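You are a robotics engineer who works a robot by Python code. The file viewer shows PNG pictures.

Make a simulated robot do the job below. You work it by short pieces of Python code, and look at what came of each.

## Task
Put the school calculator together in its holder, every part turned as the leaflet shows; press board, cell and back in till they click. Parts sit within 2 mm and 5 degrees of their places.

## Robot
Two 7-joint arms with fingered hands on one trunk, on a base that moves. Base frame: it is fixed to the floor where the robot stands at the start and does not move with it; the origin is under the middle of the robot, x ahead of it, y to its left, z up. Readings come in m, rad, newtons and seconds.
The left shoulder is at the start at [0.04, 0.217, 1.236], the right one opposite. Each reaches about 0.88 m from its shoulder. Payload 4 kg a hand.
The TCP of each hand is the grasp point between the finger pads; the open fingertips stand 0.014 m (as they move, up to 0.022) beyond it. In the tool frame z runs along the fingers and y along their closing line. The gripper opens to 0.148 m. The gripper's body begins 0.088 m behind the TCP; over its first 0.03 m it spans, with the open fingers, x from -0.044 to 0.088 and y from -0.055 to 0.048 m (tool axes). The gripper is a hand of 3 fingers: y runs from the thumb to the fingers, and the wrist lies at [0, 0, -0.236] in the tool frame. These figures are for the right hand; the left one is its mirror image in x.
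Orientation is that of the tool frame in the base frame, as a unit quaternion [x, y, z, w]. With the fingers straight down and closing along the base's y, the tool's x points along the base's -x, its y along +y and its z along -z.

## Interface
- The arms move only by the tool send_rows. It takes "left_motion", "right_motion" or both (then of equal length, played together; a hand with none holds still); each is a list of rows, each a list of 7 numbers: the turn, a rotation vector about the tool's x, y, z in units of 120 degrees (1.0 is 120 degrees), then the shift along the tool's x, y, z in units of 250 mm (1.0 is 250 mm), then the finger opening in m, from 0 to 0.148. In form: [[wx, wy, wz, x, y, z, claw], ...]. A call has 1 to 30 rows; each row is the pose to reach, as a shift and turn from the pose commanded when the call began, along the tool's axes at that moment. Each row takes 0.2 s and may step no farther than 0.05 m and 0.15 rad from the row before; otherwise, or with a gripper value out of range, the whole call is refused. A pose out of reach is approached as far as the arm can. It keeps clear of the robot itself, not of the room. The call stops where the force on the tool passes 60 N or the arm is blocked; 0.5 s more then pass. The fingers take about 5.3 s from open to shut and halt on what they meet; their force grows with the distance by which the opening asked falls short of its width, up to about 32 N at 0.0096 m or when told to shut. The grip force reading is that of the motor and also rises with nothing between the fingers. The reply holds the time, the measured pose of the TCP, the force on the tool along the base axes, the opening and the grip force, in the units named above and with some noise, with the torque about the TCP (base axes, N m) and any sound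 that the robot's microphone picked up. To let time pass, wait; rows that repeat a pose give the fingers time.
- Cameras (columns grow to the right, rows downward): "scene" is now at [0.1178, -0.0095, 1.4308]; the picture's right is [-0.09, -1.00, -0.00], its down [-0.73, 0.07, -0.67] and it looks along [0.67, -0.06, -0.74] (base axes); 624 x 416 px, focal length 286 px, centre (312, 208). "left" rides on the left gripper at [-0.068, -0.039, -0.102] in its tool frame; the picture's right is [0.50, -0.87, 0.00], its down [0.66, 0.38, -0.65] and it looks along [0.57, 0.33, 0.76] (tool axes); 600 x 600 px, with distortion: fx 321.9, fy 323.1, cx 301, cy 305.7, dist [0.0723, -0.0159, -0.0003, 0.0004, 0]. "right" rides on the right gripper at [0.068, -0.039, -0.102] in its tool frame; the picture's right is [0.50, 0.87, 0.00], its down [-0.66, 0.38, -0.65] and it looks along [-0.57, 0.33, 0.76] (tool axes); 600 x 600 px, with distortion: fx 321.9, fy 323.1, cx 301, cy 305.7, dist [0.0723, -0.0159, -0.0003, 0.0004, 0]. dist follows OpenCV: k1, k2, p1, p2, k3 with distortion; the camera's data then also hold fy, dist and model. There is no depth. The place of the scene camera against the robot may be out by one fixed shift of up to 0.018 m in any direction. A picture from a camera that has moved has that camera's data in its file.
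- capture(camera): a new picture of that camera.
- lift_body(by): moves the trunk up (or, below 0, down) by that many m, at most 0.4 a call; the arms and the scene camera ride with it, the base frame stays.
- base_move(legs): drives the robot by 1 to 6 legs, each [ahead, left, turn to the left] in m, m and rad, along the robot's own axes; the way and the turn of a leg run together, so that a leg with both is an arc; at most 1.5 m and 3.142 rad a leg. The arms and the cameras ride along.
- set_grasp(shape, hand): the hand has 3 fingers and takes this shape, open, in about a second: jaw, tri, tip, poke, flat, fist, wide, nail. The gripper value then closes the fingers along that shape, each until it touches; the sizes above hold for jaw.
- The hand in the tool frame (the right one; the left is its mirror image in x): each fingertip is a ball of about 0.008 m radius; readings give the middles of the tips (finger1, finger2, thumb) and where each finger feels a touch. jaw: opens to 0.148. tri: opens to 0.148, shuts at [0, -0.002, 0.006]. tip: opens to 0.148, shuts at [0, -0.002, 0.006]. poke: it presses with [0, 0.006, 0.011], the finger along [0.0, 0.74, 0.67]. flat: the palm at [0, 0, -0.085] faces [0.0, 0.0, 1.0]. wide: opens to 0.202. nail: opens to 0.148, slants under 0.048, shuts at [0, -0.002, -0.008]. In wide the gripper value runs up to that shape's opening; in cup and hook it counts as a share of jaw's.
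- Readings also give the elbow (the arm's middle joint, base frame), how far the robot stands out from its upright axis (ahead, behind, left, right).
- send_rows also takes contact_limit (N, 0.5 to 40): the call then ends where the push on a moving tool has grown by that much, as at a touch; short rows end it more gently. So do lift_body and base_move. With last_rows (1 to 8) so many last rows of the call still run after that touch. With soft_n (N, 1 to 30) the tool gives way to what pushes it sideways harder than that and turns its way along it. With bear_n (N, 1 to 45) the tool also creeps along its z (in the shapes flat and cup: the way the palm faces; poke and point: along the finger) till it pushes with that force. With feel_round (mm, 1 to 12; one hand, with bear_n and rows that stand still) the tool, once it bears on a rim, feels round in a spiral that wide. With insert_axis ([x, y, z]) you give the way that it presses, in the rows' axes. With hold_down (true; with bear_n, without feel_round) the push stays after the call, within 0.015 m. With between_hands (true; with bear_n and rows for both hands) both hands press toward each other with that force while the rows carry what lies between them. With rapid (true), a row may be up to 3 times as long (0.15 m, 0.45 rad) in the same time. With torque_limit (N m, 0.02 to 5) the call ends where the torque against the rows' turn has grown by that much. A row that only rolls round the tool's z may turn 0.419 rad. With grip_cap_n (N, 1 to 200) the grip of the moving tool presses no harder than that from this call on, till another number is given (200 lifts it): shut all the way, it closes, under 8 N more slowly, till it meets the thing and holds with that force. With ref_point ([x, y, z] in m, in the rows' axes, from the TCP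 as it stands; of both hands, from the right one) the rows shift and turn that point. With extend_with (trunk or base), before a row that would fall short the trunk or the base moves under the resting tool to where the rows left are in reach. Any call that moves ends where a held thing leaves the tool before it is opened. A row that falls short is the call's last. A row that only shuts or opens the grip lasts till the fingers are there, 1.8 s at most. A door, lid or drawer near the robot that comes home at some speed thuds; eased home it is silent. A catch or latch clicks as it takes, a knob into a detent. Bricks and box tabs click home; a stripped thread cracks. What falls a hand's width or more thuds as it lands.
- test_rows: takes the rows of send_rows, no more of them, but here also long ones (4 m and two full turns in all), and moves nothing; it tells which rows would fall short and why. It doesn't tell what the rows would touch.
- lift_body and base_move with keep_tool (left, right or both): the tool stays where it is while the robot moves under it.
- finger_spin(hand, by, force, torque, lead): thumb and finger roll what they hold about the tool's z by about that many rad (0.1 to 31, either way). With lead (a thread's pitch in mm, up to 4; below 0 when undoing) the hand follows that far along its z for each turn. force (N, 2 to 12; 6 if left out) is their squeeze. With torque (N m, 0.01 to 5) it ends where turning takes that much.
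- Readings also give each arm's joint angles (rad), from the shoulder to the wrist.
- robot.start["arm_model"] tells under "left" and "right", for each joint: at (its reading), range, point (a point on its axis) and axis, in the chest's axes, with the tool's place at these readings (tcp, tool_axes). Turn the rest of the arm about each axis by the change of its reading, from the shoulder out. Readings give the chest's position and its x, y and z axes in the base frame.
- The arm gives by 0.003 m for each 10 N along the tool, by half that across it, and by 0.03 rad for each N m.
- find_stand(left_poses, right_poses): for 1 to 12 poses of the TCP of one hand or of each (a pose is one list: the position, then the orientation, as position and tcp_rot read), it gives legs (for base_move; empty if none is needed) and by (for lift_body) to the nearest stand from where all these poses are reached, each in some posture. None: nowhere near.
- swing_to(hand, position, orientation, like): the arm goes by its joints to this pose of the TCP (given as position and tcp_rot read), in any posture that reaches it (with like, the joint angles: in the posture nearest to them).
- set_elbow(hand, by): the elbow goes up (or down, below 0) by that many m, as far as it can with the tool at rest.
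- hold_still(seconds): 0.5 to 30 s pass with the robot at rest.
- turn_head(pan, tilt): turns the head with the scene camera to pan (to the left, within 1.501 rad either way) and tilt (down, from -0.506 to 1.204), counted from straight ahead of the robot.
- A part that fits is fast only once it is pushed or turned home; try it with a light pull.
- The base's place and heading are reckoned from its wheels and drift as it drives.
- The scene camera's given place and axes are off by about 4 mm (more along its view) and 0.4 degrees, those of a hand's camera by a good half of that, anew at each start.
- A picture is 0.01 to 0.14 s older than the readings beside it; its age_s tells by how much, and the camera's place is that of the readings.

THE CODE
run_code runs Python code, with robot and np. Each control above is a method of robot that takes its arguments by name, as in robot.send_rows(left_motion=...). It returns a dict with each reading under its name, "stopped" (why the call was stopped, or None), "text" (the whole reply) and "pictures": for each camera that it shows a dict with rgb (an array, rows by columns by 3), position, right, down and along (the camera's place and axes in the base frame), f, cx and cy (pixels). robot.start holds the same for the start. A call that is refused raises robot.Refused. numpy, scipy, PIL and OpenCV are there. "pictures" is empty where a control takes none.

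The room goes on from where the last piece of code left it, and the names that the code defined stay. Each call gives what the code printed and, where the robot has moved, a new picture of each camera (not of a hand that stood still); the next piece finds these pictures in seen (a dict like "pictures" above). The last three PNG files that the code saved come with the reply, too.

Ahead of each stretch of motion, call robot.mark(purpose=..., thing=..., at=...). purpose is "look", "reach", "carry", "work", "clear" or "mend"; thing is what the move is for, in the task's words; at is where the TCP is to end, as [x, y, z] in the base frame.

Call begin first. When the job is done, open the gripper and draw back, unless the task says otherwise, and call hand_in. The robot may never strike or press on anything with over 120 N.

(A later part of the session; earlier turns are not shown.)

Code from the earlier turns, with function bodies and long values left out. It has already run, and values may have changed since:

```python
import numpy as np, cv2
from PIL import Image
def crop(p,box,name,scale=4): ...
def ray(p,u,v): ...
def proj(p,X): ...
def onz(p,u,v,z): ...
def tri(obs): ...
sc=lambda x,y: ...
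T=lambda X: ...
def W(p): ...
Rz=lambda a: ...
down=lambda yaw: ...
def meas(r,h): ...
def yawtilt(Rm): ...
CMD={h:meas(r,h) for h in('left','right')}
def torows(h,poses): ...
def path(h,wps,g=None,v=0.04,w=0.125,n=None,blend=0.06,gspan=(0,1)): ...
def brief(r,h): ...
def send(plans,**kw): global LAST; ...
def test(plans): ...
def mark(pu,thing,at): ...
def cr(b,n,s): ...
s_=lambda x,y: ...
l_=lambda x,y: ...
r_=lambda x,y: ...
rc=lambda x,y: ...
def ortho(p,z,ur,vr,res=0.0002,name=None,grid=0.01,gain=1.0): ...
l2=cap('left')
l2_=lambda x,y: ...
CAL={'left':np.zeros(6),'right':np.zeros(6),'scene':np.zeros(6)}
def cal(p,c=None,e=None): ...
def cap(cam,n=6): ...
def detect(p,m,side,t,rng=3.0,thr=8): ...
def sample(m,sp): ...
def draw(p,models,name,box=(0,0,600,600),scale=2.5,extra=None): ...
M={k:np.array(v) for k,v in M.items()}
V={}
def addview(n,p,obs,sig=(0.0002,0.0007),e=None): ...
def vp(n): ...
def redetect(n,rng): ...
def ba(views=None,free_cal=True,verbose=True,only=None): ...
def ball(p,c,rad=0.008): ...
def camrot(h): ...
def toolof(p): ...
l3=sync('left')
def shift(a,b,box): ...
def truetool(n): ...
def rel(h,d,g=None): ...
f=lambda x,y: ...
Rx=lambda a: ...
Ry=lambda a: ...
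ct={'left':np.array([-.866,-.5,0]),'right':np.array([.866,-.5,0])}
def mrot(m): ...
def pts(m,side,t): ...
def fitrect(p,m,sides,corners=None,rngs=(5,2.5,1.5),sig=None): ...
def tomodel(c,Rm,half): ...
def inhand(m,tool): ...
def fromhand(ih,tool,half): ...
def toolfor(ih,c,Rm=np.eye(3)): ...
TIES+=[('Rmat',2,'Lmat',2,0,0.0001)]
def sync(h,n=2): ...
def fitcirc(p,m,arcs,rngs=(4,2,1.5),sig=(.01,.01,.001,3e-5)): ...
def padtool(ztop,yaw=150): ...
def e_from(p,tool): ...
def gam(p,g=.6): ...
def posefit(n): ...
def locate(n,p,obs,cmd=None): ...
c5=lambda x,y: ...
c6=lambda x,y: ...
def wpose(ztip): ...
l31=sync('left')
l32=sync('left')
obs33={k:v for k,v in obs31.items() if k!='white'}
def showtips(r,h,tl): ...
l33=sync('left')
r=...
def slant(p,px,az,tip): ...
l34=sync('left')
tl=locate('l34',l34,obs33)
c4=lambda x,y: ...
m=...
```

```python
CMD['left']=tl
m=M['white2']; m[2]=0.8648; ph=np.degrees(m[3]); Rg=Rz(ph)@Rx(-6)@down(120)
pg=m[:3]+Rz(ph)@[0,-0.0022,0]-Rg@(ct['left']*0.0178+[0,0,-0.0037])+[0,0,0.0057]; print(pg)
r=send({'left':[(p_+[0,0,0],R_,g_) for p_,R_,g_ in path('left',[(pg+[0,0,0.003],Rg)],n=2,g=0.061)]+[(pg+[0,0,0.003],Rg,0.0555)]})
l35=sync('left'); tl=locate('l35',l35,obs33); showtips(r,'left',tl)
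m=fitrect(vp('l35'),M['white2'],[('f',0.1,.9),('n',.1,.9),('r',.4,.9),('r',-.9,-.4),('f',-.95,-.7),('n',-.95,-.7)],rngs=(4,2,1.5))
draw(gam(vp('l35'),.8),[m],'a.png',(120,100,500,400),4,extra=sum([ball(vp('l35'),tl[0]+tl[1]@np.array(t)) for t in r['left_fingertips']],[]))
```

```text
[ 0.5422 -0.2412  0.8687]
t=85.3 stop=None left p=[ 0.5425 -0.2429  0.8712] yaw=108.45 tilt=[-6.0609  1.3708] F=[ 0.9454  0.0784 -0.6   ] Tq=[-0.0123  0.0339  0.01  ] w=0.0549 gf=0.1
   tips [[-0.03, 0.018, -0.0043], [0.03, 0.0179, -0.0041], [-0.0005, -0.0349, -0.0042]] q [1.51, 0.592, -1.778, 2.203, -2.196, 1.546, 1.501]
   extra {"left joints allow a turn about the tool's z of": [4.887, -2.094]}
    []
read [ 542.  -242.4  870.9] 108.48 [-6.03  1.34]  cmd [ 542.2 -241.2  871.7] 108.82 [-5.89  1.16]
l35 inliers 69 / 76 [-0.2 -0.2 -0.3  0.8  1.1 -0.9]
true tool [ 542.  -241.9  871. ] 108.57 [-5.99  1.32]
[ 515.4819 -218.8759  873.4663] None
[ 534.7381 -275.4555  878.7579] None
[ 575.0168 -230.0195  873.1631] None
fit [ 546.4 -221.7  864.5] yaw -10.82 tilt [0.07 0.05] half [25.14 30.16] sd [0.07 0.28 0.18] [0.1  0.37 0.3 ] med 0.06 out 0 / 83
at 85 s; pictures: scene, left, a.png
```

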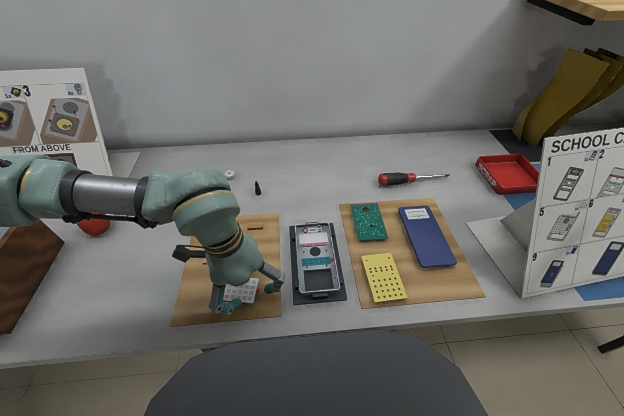

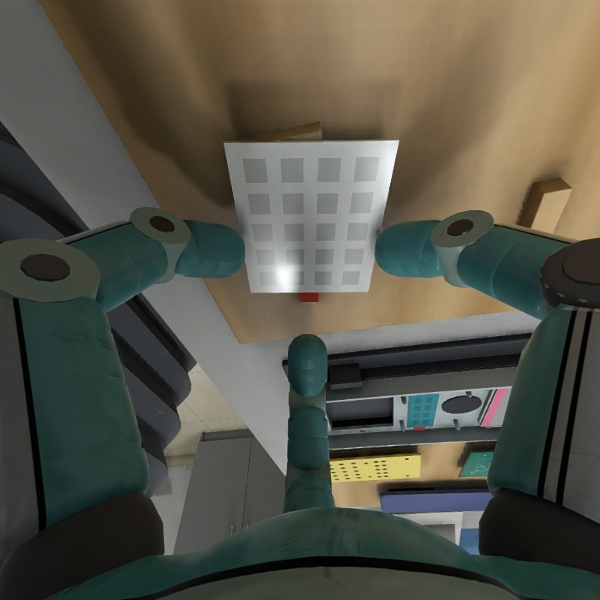

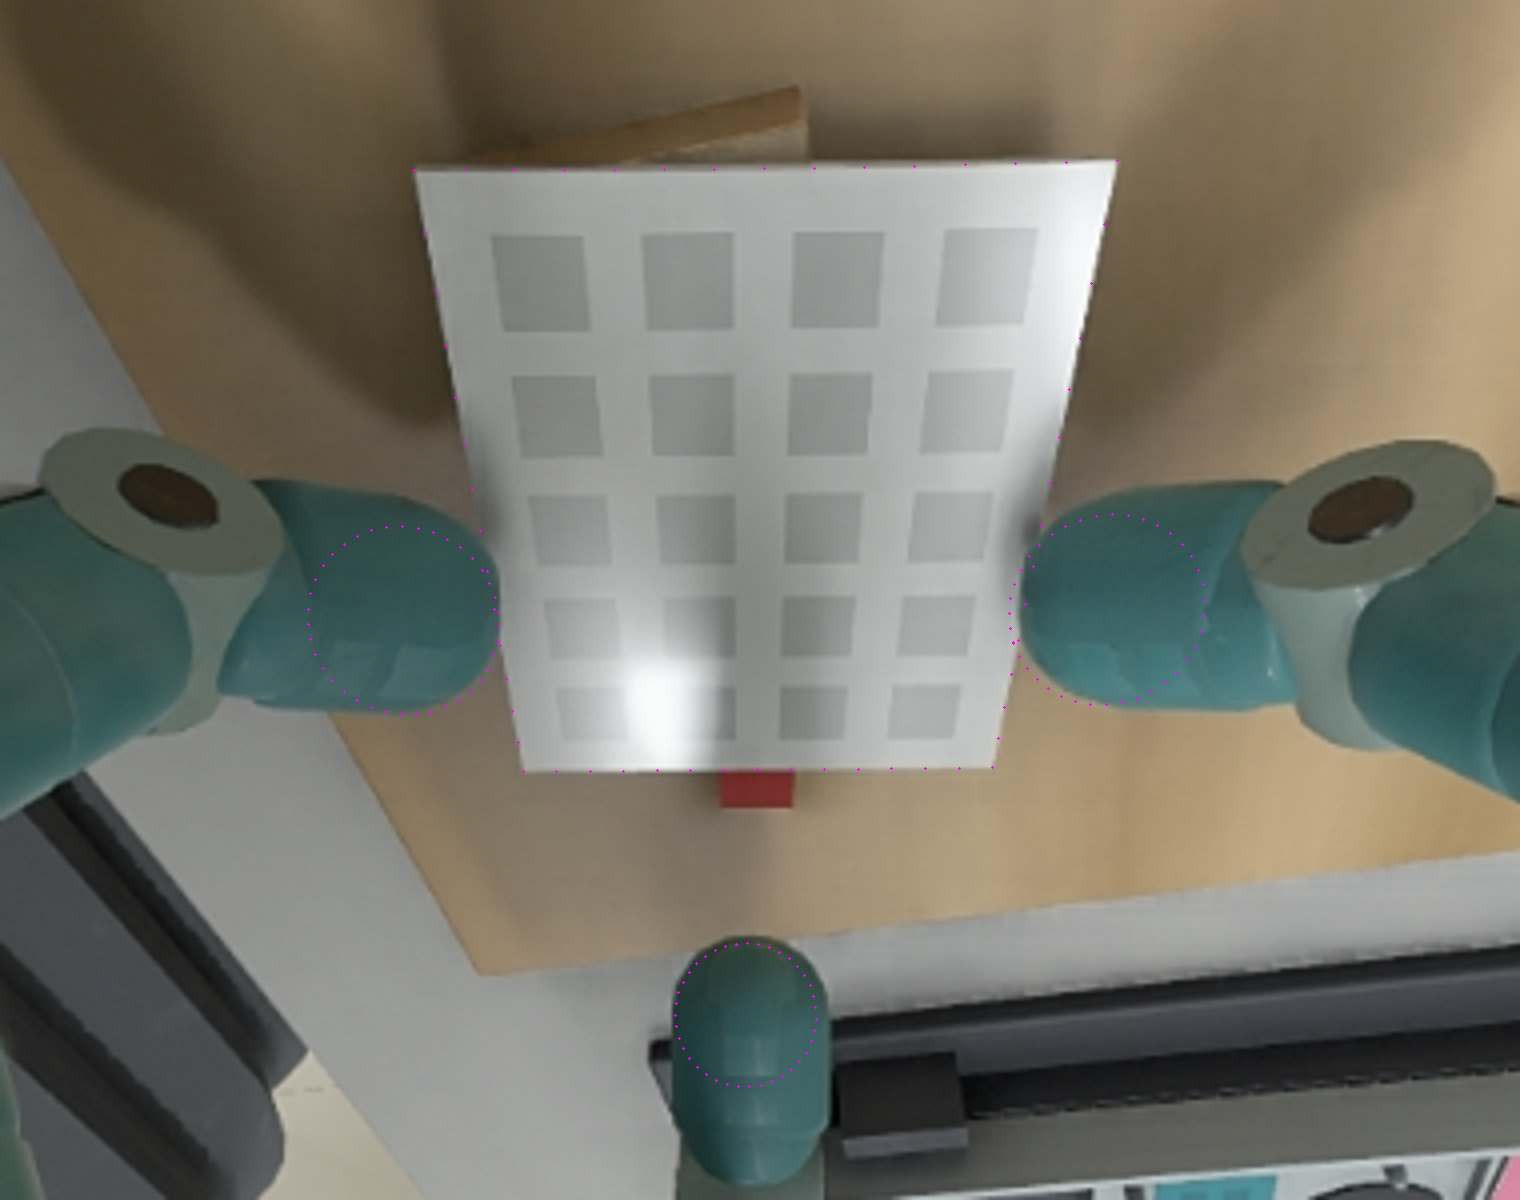

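```python
CMD['left']=tl
d=np.array([0.0007,0.002,0])
r=send({'left':[rel('left',d,0.0585),rel('left',d,0.0585),rel('left',d+[0,0,-0.0018],0.0585)]})
l36=sync('left'); tl=locate('l36',l36,obs33); showtips(r,'left',tl)
ws=[('f',0.2,.9),('n',.2,.9),('r',.4,.9),('r',-.9,-.4),('f',-.95,-.7),('n',-.95,-.7)]
m=fitrect(vp('l36'),m,ws,rngs=(4,2,1.5))
draw(gam(vp('l36'),.8),[m],'a.png',(120,100,500,400),4,extra=sum([ball(vp('l36'),tl[0]+tl[1]@np.array(t)) for t in r['left_fingertips']],[]))
```

```text
t=86.3 stop=None left p=[ 0.5421 -0.2404  0.8708] yaw=108.45 tilt=[-6.0609  1.3708] F=[ 0.3176 -0.3862 -0.1   ] Tq=[ 0.0024  0.0097 -0.02  ] w=0.057 gf=0.2
   tips [[-0.0321, 0.0194, -0.0018], [0.0317, 0.0186, -0.0019], [-0.0004, -0.0363, -0.0025]] q [1.508, 0.599, -1.78, 2.204, -2.197, 1.545, 1.496]
   extra {"left joints allow a turn about the tool's z of": [4.887, -2.094]}
    []
read [ 542.7 -240.   870.3] 108.47 [-6.13  1.39]  cmd [ 542.7 -239.9  869.2] 108.57 [-5.99  1.32]
l36 inliers 65 / 76 [-0.7 -0.3 -0.   1.5  1.2 -1.2]
true tool [ 542.3 -239.5  870. ] 108.56 [-6.05  1.37]
[ 513.6976 -215.1629  869.9017] None
[ 534.8395 -275.0695  875.8442] None
[ 576.6059 -227.4175  870.3996] None
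fit [ 546.4 -221.6  864.5] yaw -10.82 tilt [0.08 0.04] half [25.14 30.16] sd [0.07 0.29 0.18] [0.1  0.36 0.3 ] med 0.07 out 0 / 84
at 86 s; pictures: scene, a.png
```

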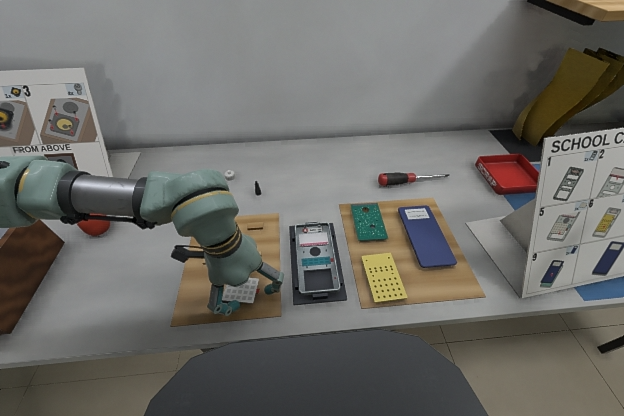

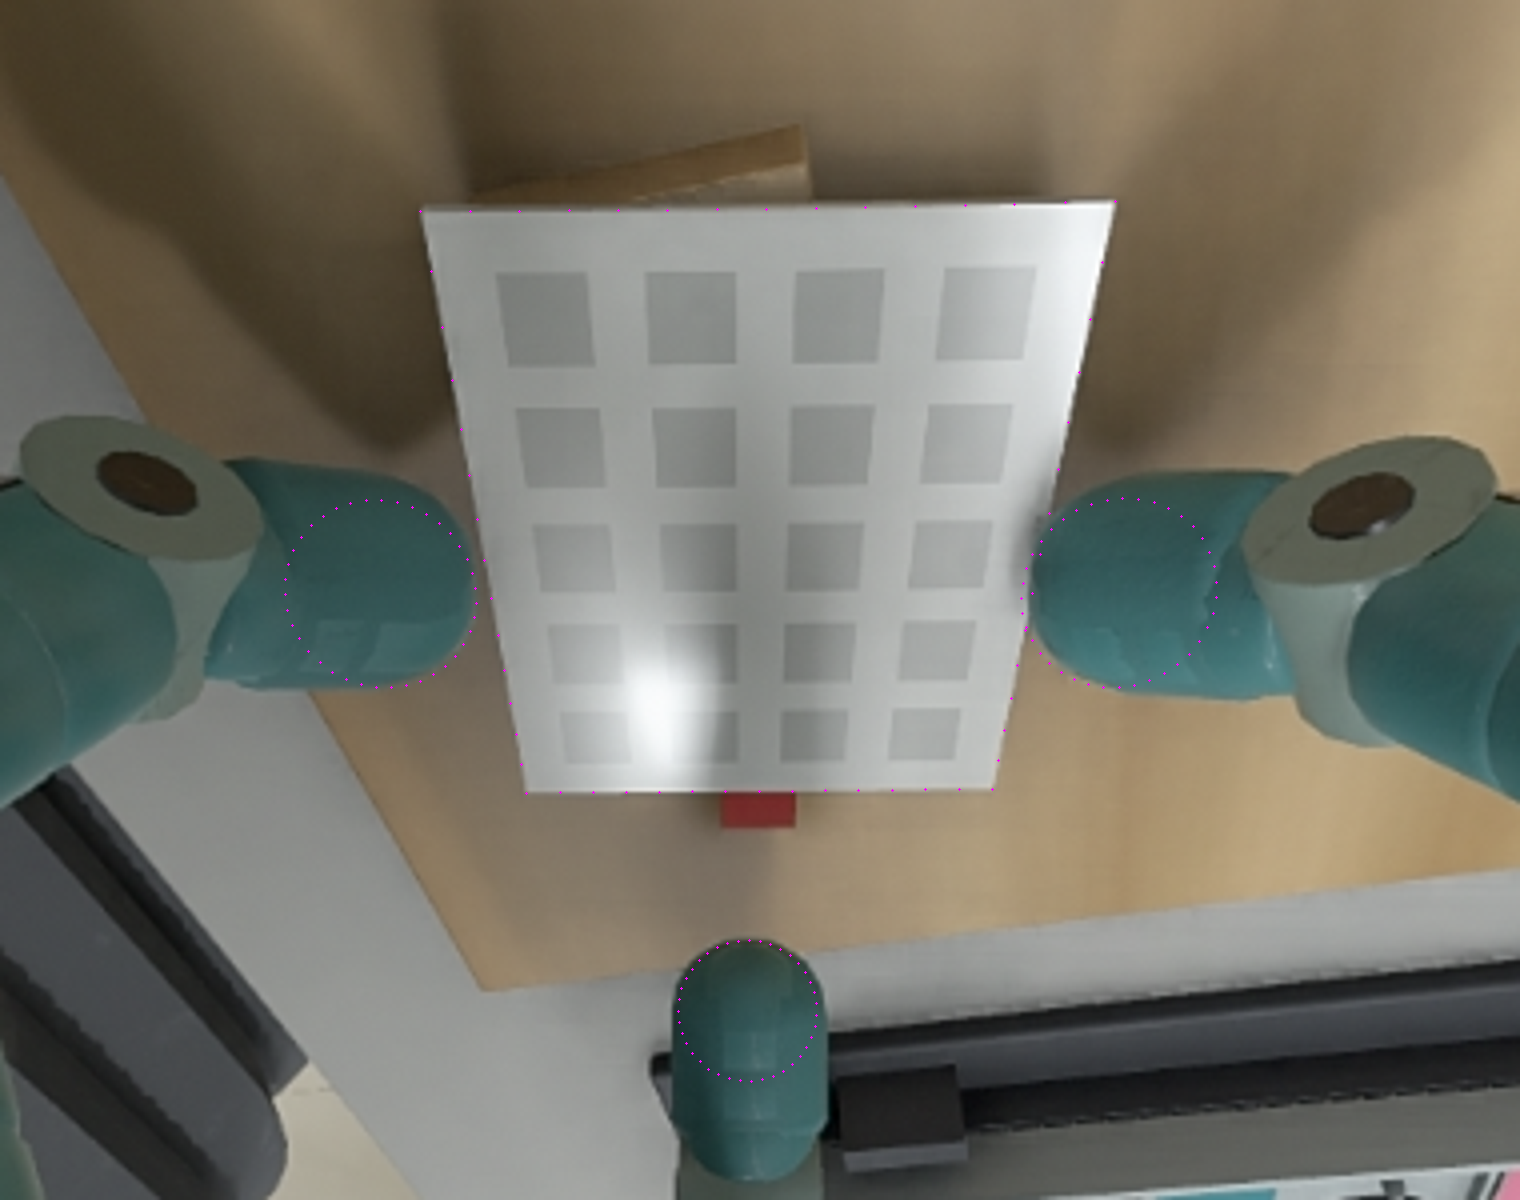

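```python
CMD['left']=tl
a=np.array([0.0009,-0.0003,-0.0021])
rows=[rel('left',[0.0009,-0.0003,-0.0016]),rel('left',a),rel('left',a+[0,0.0003,0],0.0),rel('left',a+[0.0002,0.0014,0],0.0),rel('left',a+[0.0005,0.003,0.0003],0.0)]
rows+=[rows[-1]]*2
r=send({'left':rows},grip_cap_n=4)
l37=sync('left'); tl=locate('l37',l37,obs33); showtips(r,'left',tl)
m=fitrect(vp('l37'),m,ws,rngs=(9,6,4,2,1.5)); IH=inhand(m,tl); print(IH[0])
draw(gam(vp('l37'),.8),[m],'a.png',(120,100,500,400),4)
```

```text
t=90.0 stop=None left p=[ 0.5427 -0.2376  0.8678] yaw=108.45 tilt=[-5.9058  1.5396] F=[ 0.3201 -0.7985  0.9   ] Tq=[0.0242 0.0147 0.01  ] w=0.038 gf=3.7
   tips [[-0.027, 0.0192, -0.0048], [0.0031, 0.0024, -0.0108], [0.0001, -0.0307, -0.0083]] q [1.506, 0.604, -1.782, 2.196, -2.196, 1.541, 1.484]
   extra {'left_mean force': [0.25, -0.79, 1.94], 'left_touch': [[-0.026, 0.0154, 0.0031], None, [-0.0011, -0.0271, -0.001]], 'right_mean force': [-0.1, -0.29, 0.06], "left joints allow a turn about the tool's z of": [4.887, -2.094]}
    []
read [ 543.7 -238.5  868.6] 108.56 [-5.92  1.32]  cmd [ 543.7 -236.8  868.2] 108.56 [-6.05  1.37]
l37 inliers 63 / 76 [-0.  -1.1 -0.6  0.6  0.7 -0.5]
true tool [ 544.1 -237.3  868.1] 108.61 [-5.89  1.3 ]
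[ 517.3436 -217.4601  871.474 ] [ 3.7399 -0.5513 -7.9724]
[ 543.0281 -239.9163  879.2378] None
[ 573.3594 -226.8719  874.6864] [-3.9593 -0.7561 -7.1723]
fit [ 544.9 -221.3  865.6] yaw -10.40 tilt [ 0.09 -3.77] half [25.14 30.16] sd [0.07 0.3  0.18] [0.09 0.35 0.29] med 0.05 out 0 / 80
[-0.015  -0.006   0.0008]
at 90 s; pictures: scene, left, a.png
```

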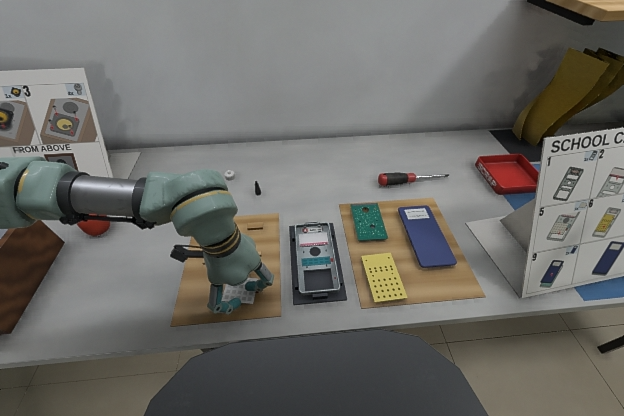

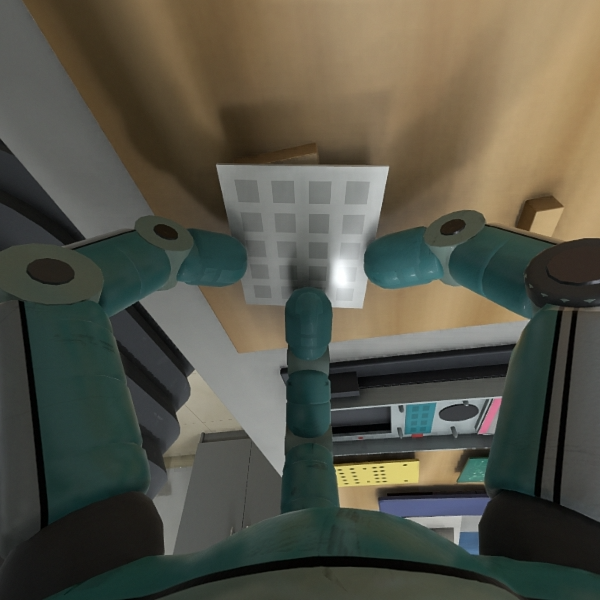

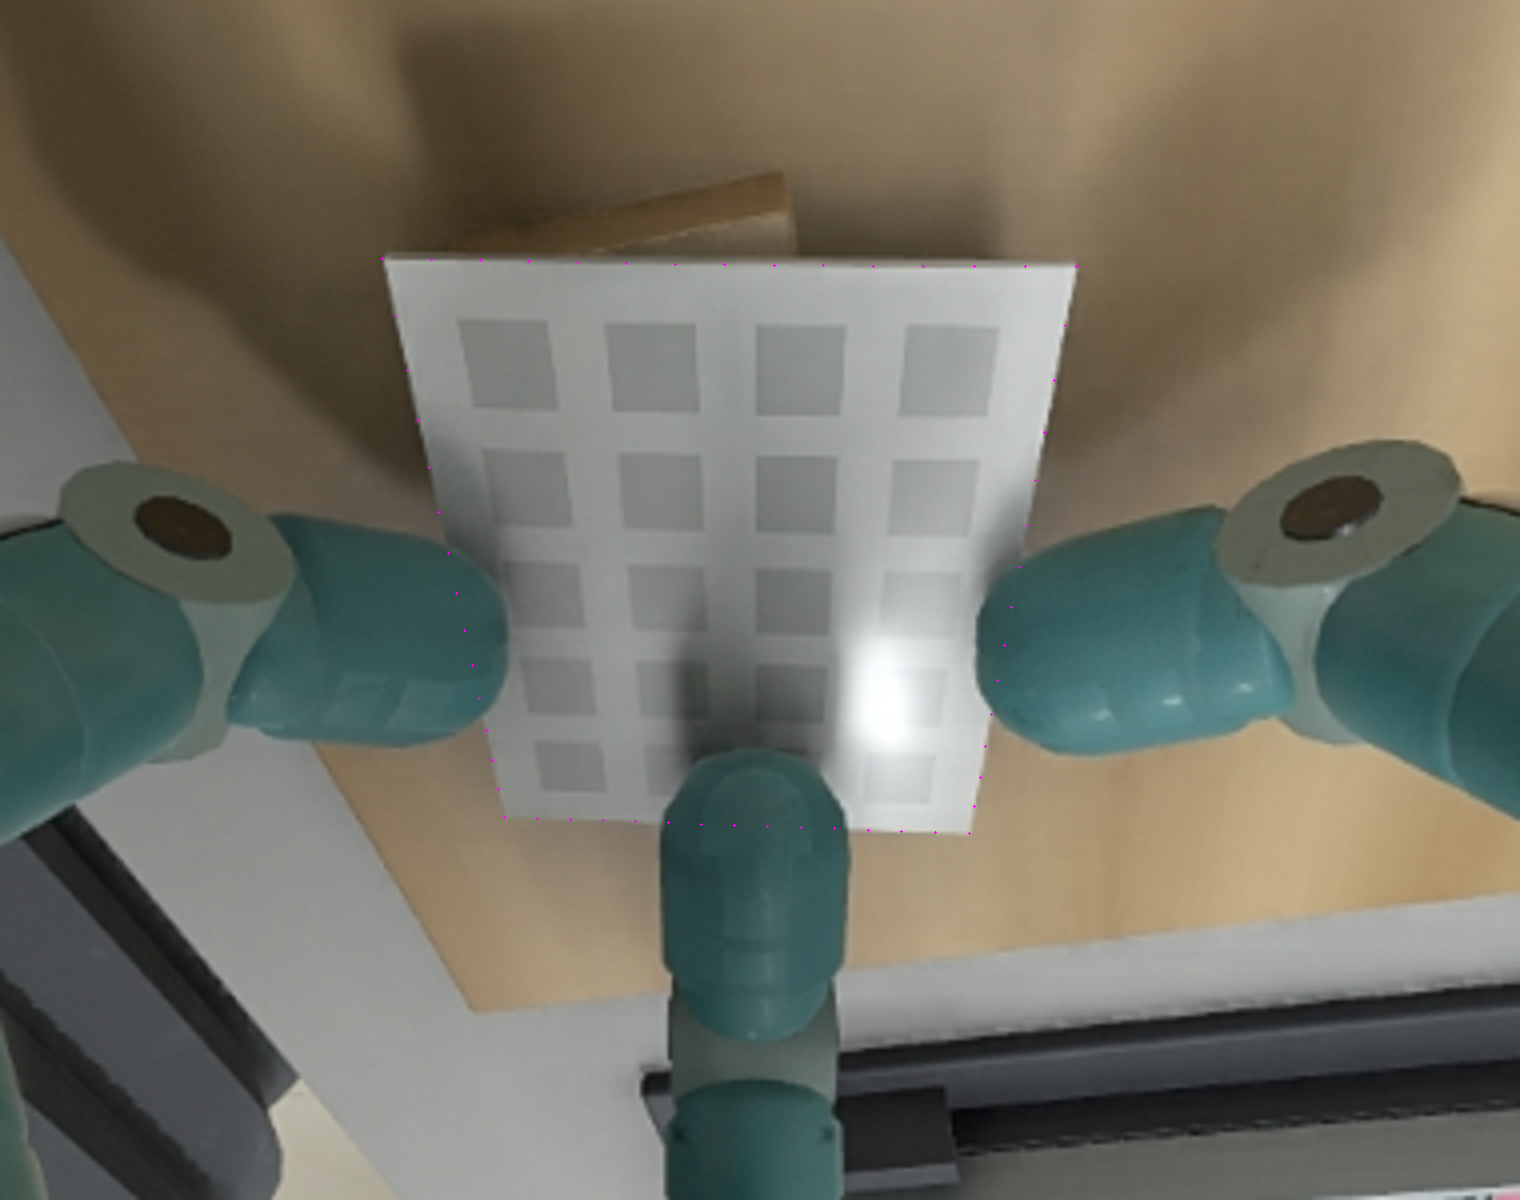

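```python
CMD['left']=tl
mark('carry','white key plate',[0.554,-0.387,0.878])
r=send({'left':[rel('left',d) for d in([0,0.001,0.001],[-0.0005,0.003,0.003],[-0.001,0.004,0.006])]})
l38=sync('left'); tl=locate('l38',l38,obs33); showtips(r,'left',tl)
m=fitrect(vp('l38'),fromhand(IH,tl,M['white'][4:6]),ws,rngs=(9,6,4,2,1.5)); IH2=inhand(m,tl); print(IH2[0])
draw(gam(vp('l38'),.8),[m],'a.png',(120,100,500,400),4)
```

```text
t=91.1 stop=None left p=[ 0.5439 -0.2325  0.8724] yaw=108.35 tilt=[-6.0568  1.3754] F=[0.1184 0.4858 0.1   ] Tq=[0.0218 0.005  0.01  ] w=0.038 gf=3.2
   tips [[-0.0275, 0.0181, -0.0038], [0.0039, 0.0016, -0.0103], [0.0001, -0.0307, -0.0083]] q [1.515, 0.62, -1.778, 2.208, -2.187, 1.546, 1.477]
   extra {'left_touch': [[-0.0293, 0.0134, 0.0028], None, [-0.0015, -0.0275, -0.0007]], "left joints allow a turn about the tool's z of": [4.887, -2.094]}
    []
read [ 544.6 -233.2  873.9] 108.49 [-6.08  1.32]  cmd [ 543.1 -233.3  874.1] 108.61 [-5.89  1.3 ]
l38 inliers 62 / 76 [-1.2 -0.7  0.2  1.6  0.6 -1.2]
true tool [ 543.6 -232.6  873.1] 108.56 [-5.99  1.32]
[ 517.7412 -211.9717  875.3886] [ 3.7257  2.4919 -6.9857]
[ 543.55   -235.7059  883.8179] None
[ 572.89   -222.1424  879.704 ] [-3.7175 -0.2929 -7.5269]
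fit [ 544.5 -215.9  870.5] yaw -11.90 tilt [-1.55 -4.44] half [25.14 30.16] sd [0.07 0.3  0.18] [0.1  0.36 0.31] med 0.07 out 0 / 76
[-0.0157 -0.0063  0.0009]
at 91 s; pictures: scene, left, a.png
```

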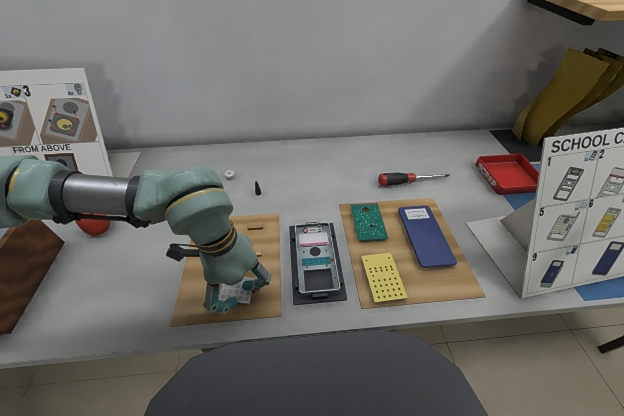

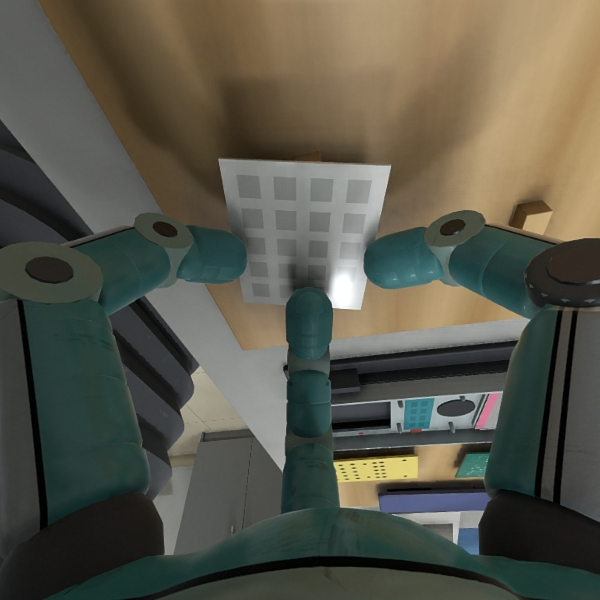

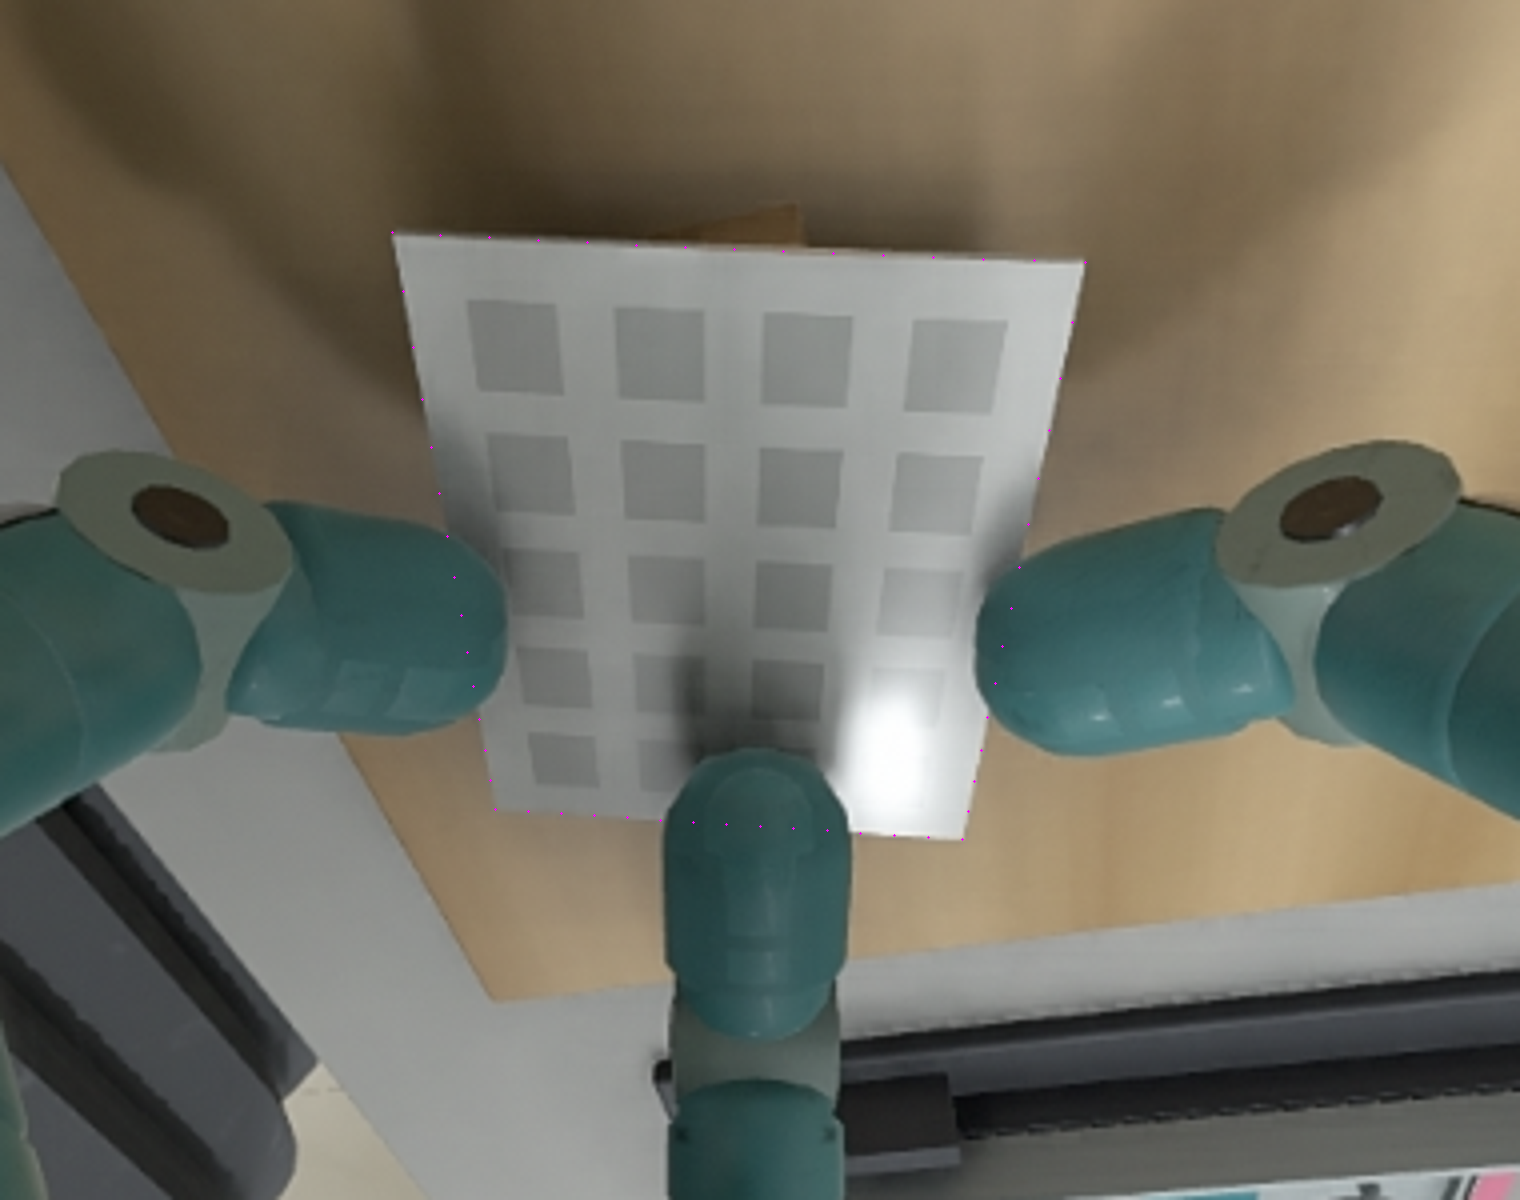

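```python
IH=IH2; CMD['left']=tl; zf=M['wwin'][2]; wc=M['wwin'][:3].copy()
Rp=Ry(10)
w1=toolfor(IH,[0.545,-0.222,0.885],Ry(-2)@Rz(-11)); w2=toolfor(IH,wc+[0.001,0,0.026],Rp); w3=toolfor(IH,wc+[0.0005,0,0.016],Rp)
pp=path('left',[w1,w2,w3],v=0.02,blend=0.035); print(len(pp))
r=send({'left':pp})
l39=sync('left'); draw(gam(cal(l39),.75),[M[k] for k in ('wwin','rimo','rimi','hold','Rmat','dispS','padS','tealS')],'a.png',(0,0,600,450),2.7)
```

```text
11
t=93.9 stop=None left p=[ 0.5574 -0.3872  0.883 ] yaw=121.46 tilt=[-5.4344 14.7766] F=[-0.3364 -0.5356 -0.5   ] Tq=[-0.0244  0.0265 -0.01  ] w=0.0379 gf=2.9
   tips [[-0.0275, 0.0181, -0.0038], [0.0039, 0.0016, -0.0103], [0.0001, -0.0307, -0.0083]] q [1.471, 0.168, -1.677, 1.696, -1.918, 1.648, 1.557]
   extra {'left_touch': [[-0.0294, 0.0143, 0.0035], None, [-0.0005, -0.0272, -0.0009]], "left joints allow a turn about the tool's z of": [4.538, -1.92]}
    []
read [ 557.1 -388.   882.6] 121.45 [-5.47 14.75]  cmd [ 557.5 -388.3  881.6] 121.2 [-5.6  14.68]
at 94 s; pictures: scene, left, a.png
```

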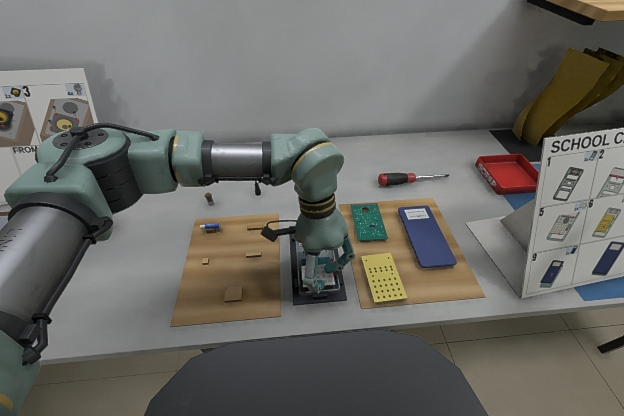

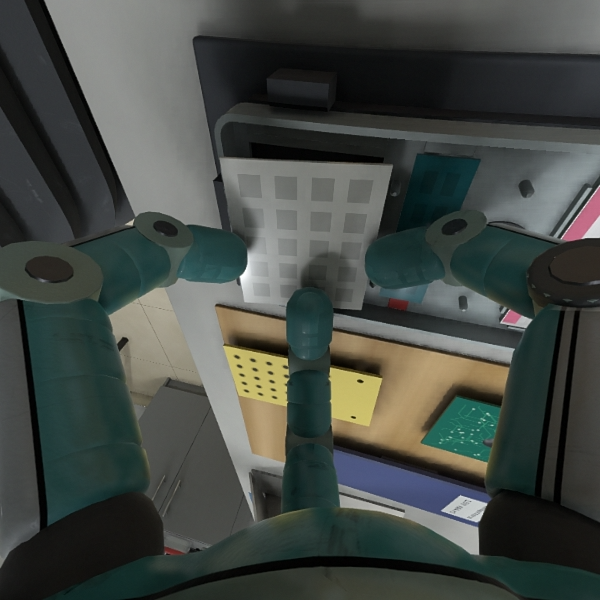

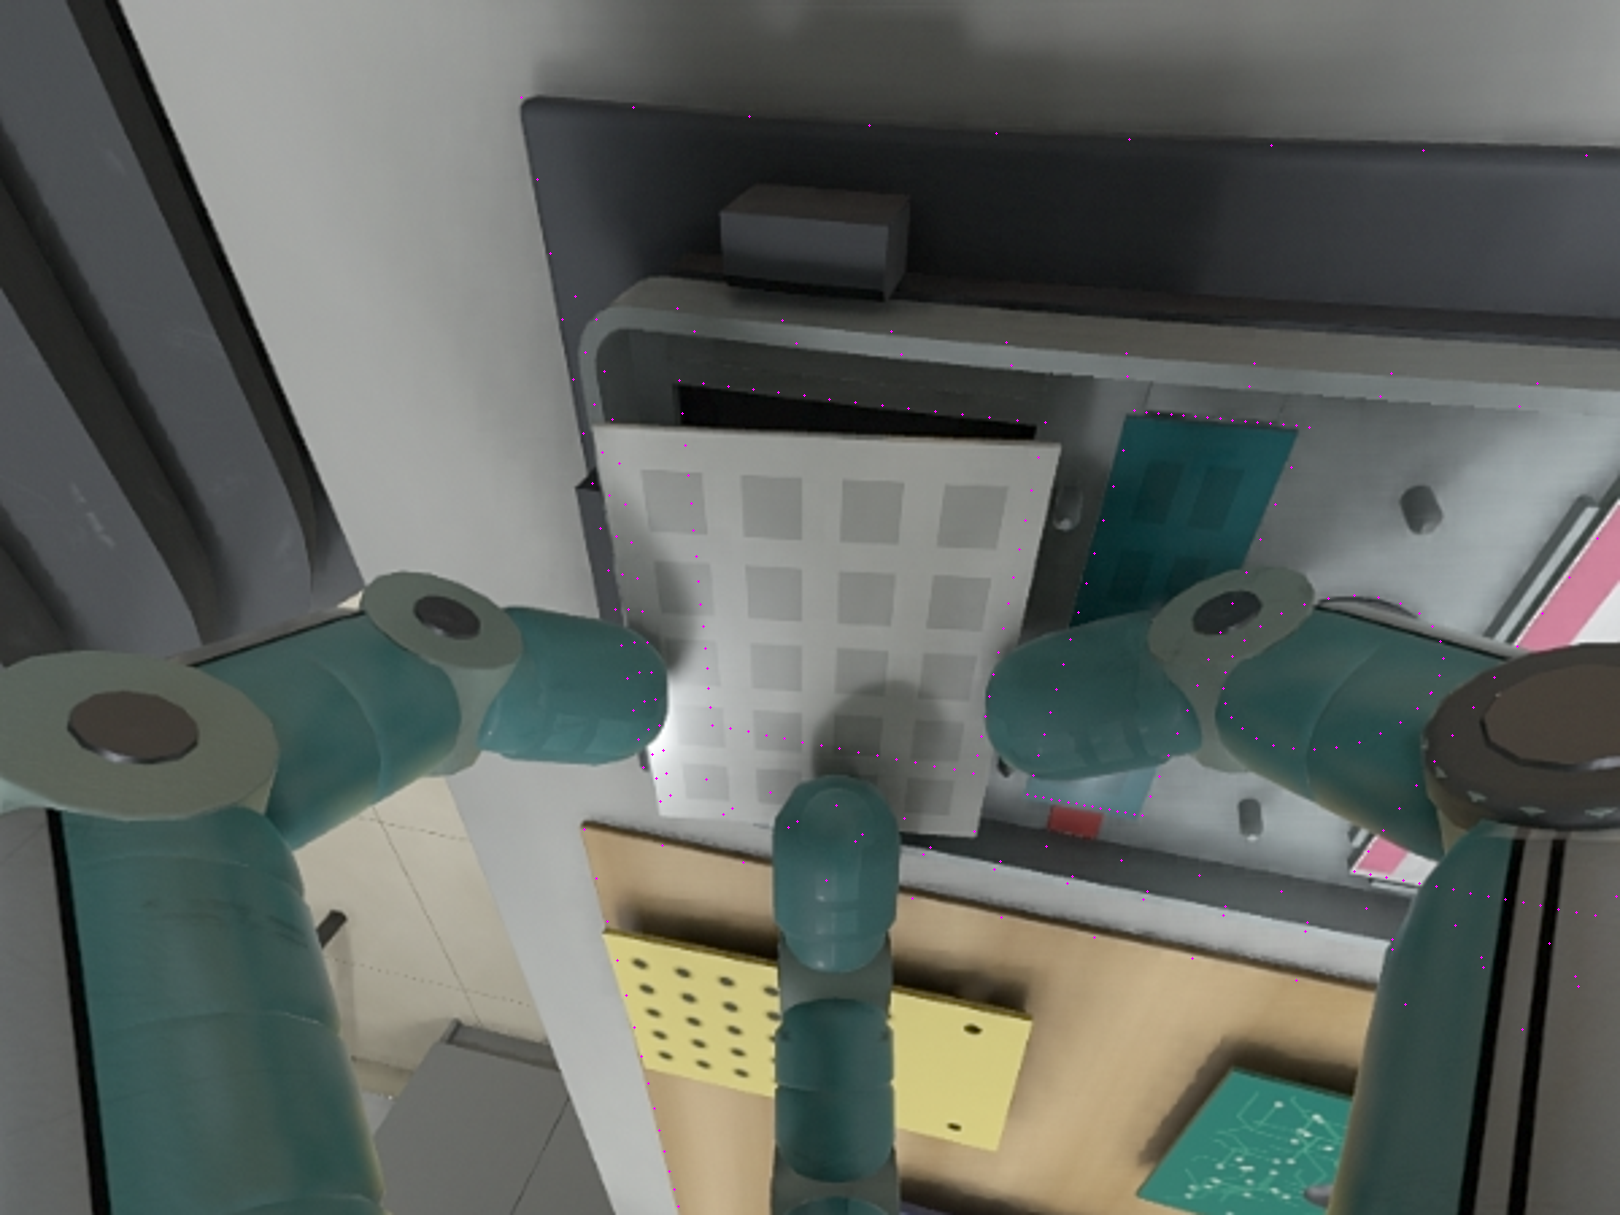

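```python
obs39={'wwin':['l',('n',.8,.95)],'tealS':[('l',-.9,-.45),('r',-.9,-.15),('f',.6,.9),('f',-.9,-.6)],'rimi':[('r',-.3,.4),('l',-.88,-.5)],'hold':[('n',.5,.9)],'Rmat':[('n',.6,.95),('n',-.9,-.1)]}
V['l30']['obs']['tealS']=['l',('r',-.9,.4),('f',.6,.9)]; redetect('l30',1.5)
V['l31']['obs']['tealS']=[('l',-.6,.9),('r',-.6,.9),('f',.6,.9),('f',-.9,-.6)]; redetect('l31',1.5)
tl=locate('l39',l39,obs39); ba(verbose=False); tl=truetool('l39'); print(CAL['left']*1000)
for k in('wwin','tealS','twin','white','rimi'): print(k,M[k]*1000)
m=fitrect(vp('l39'),fromhand(IH,tl,M['white'][4:6]),[('f',0.2,.9),('n',.2,.6),('r',-.9,-.4),('r',.55,.9),('f',-.95,-.7)],rngs=(3,2,1.5),sig=[.002,.002,.0003,.03,3e-5,3e-5,.01,.01]); IH2=inhand(m,tl); print(IH2[0],IH[0])
m1=fromhand(IH,tl,M['white'][4:6]); print(m1[:3]*1000,np.degrees(m1[[3,6,7]]))
b=(205,140,405,325)
Image.fromarray(np.concatenate([cv2.resize(p['rgb'][b[1]:b[3],b[0]:b[2]],None,fx=4,fy=4,interpolation=cv2.INTER_CUBIC) for p in(l38,l39)],1)).save('a.png')
A=[cv2.GaussianBlur(p['rgbf'].mean(2),(0,0),.7)/cv2.GaussianBlur(p['rgbf'].mean(2),(0,0),3) for p in(l38,l39)]
for bb in[(235,172,300,225),(308,175,375,228),(252,265,288,298)]:
    print(cv2.findTransformECC(A[0][bb[1]:bb[3],bb[0]:bb[2]],A[1][bb[1]:bb[3],bb[0]:bb[2]],np.eye(2,3,dtype=np.float32),cv2.MOTION_TRANSLATION)[1][:,2])
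```

```text
l39 inliers 102 / 154 [ 0.7  0.  -0.3  2.   0.3 -0.8]
true tool [ 557.8 -387.6  882.5] 121.48 [-5.36 14.77]
true tool [ 557.5 -387.8  882.3] 121.47 [-5.47 14.62]
[-2.9682  0.1904  1.5299 -0.5897  1.8692  0.9859]
wwin [ 554.1617 -371.6326  864.0102    0.457    22.8664   27.8521]
tealS [  595.1379  -372.4762   864.2127 -1572.1423    30.0057     9.0734]
twin [ 595.074  -371.6238  863.956     0.4484    6.9054   27.8206]
white [ 547.9363 -218.2581  865.1939 -117.0696   25.1447   30.1322]
rimi [ 607.0754 -371.6889  873.9089    0.4793   80.7989   36.901 ]
fit [ 554.8 -370.9  880.9] yaw 0.13 tilt [0.24 9.9 ] half [25.16 30.13] sd [0.06 0.41 0.2 ] [0.14 0.52 0.27] med 0.12 out 0 / 70
[-0.0159 -0.0067  0.0004] [-0.0157 -0.0063  0.0009]
[ 554.3693 -371.2341  880.5544] [0.2666 0.15   9.9734]
Traceback (most recent call last):
  File "code71", line 13, in <module>
    print(cv2.findTransformECC(A[0][bb[1]:bb[3],bb[0]:bb[2]],A[1][bb[1]:bb[3],bb[0]:bb[2]],np.eye(2,3,dtype=np.float32),cv2.MOTION_TRANSLATION)[1][:,2])
          ~~~~~~~~~~~~~~~~~~~~^^^^^^^^^^^^^^^^^^^^^^^^^^^^^^^^^^^^^^^^^^^^^^^^^^^^^^^^^^^^^^^^^^^^^^^^^^^^^^^^^^^^^^^^^^^^^^^^^^^^^^^^^^^^^^^^^
cv2.error: OpenCV(4.12.0) /io/opencv/modules/video/src/ecc.cpp:589: error: (-7:Iterations do not converge) The algorithm stopped before its convergence. The correlation is going to be minimized. Images may be uncorrelated or non-overlapped in function 'findTransformECC'
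at 94 s; pictures: a.png
```

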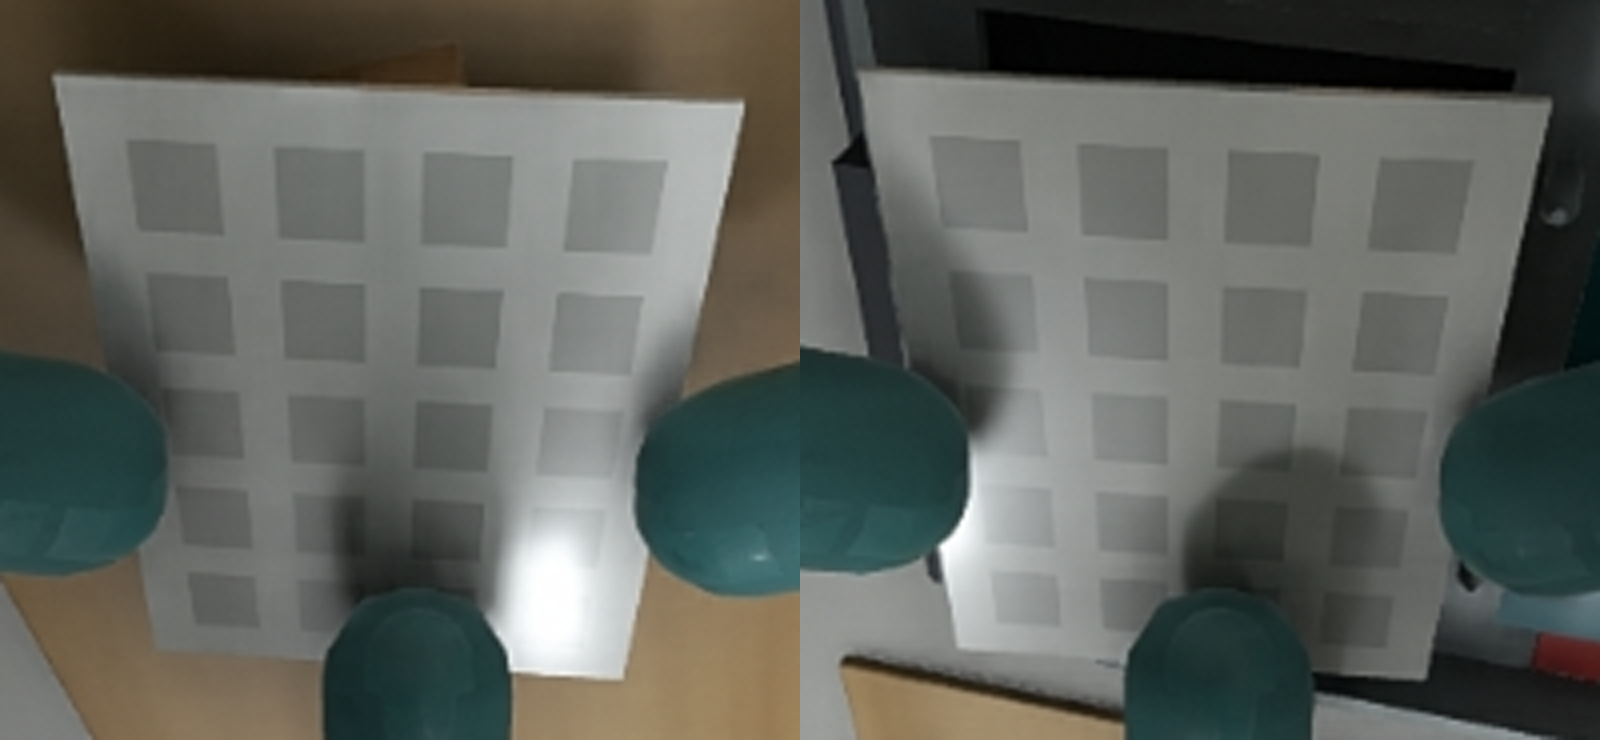

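```python
TIES+=[('tealS',2,'wwin',2,0.0011,0.0001),('padS',2,'wwin',2,0.0011,0.0002)]
for n in('l30','l31','l39'): V[n]['obs']['tealS']=[s for s in V[n]['obs']['tealS'] if s[0]!='f']; V[n]['det']=[d for d in V[n]['det'] if d[:2]!=('tealS','f')]
TIES.append(('tealS',1,'twin',1,0.0003,0.0003))
ba(verbose=False); tl=truetool('l39'); wc=M['wwin'][:3].copy(); zf=wc[2]; print(wc)
IH=((IH[0]+2*IH2[0])/3,IH2[1]); CMD['left']=tl; print(tl[0]+tl[1]@IH[0])
r=send({'left':[(*toolfor(IH,wc+[0.0004,0,z],Rp),0.0) for z in(0.014,0.011,0.009,0.0075,0.0065)]},contact_limit=2)
l40=sync('left'); o=dict(obs39); o.pop('wwin'); o['rimi']=[('r',-.3,.4),('l',-.88,-.5),('l',-.1,.3)]; tl=locate('l40',l40,o); showtips(r,'left',tl)
ws2=[('f',0.2,.9),('n',.2,.9),('r',-.9,-.4),('r',.55,.9),('f',-.95,-.7)]
m=fitrect(vp('l40'),fromhand(IH,tl,M['white'][4:6]),ws2,rngs=(5,3,1.5),sig=[.002,.002,.0005,.03,3e-5,3e-5,.1,.03])
draw(gam(vp('l40'),.7),[m,M['wwin'],M['rimi'],M['tealS']],'a.png',(170,100,510,370),4.6)
```

```text
true tool [ 557.6 -387.8  882.3] 121.47 [-5.43 14.66]
[ 0.554  -0.3717  0.8639]
[ 0.5547 -0.3709  0.8808]
t=95.1 stop=None left p=[ 0.5579 -0.3892  0.873 ] yaw=121.31 tilt=[-5.8994 14.7158] F=[-0.3176  0.3862  1.2   ] Tq=[ 0.0291 -0.0071 -0.02  ] w=0.0377 gf=3.2
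   tips [[-0.0275, 0.0181, -0.0038], [0.0039, 0.0016, -0.0103], [0.0001, -0.0307, -0.0083]] q [1.452, 0.168, -1.682, 1.689, -1.927, 1.63, 1.555]
   extra {'left_touch': [[-0.0291, 0.0135, 0.0038], None, [-0.001, -0.0289, -0.0021]], "left joints allow a turn about the tool's z of": [4.538, -1.92]}
    []
read [ 558.5 -388.6  871.9] 121.4 [-5.83 14.66]  cmd [ 557.3 -388.6  871.9] 121.34 [-5.69 14.73]
l40 inliers 94 / 112 [-0.9  0.8 -0.3  0.7 -0.7  0.6]
true tool [ 557.8 -388.8  872.8] 121.34 [-5.79 14.66]
[ 529.7676 -374.0622  882.6046] [ 1.0268  2.9424 -8.4716]
[ 561.0789 -391.9482  882.9897] None
[ 585.0928 -372.5323  872.5935] [-3.6078 -0.588  -5.434 ]
fit [ 554.8 -372.4  871.4] yaw -0.26 tilt [-0.09  9.37] half [25.15 30.13] sd [0.06 0.74 0.27] [0.14 0.89 0.31] med 0.06 out 0 / 70
at 95 s; pictures: scene, left, a.png
```

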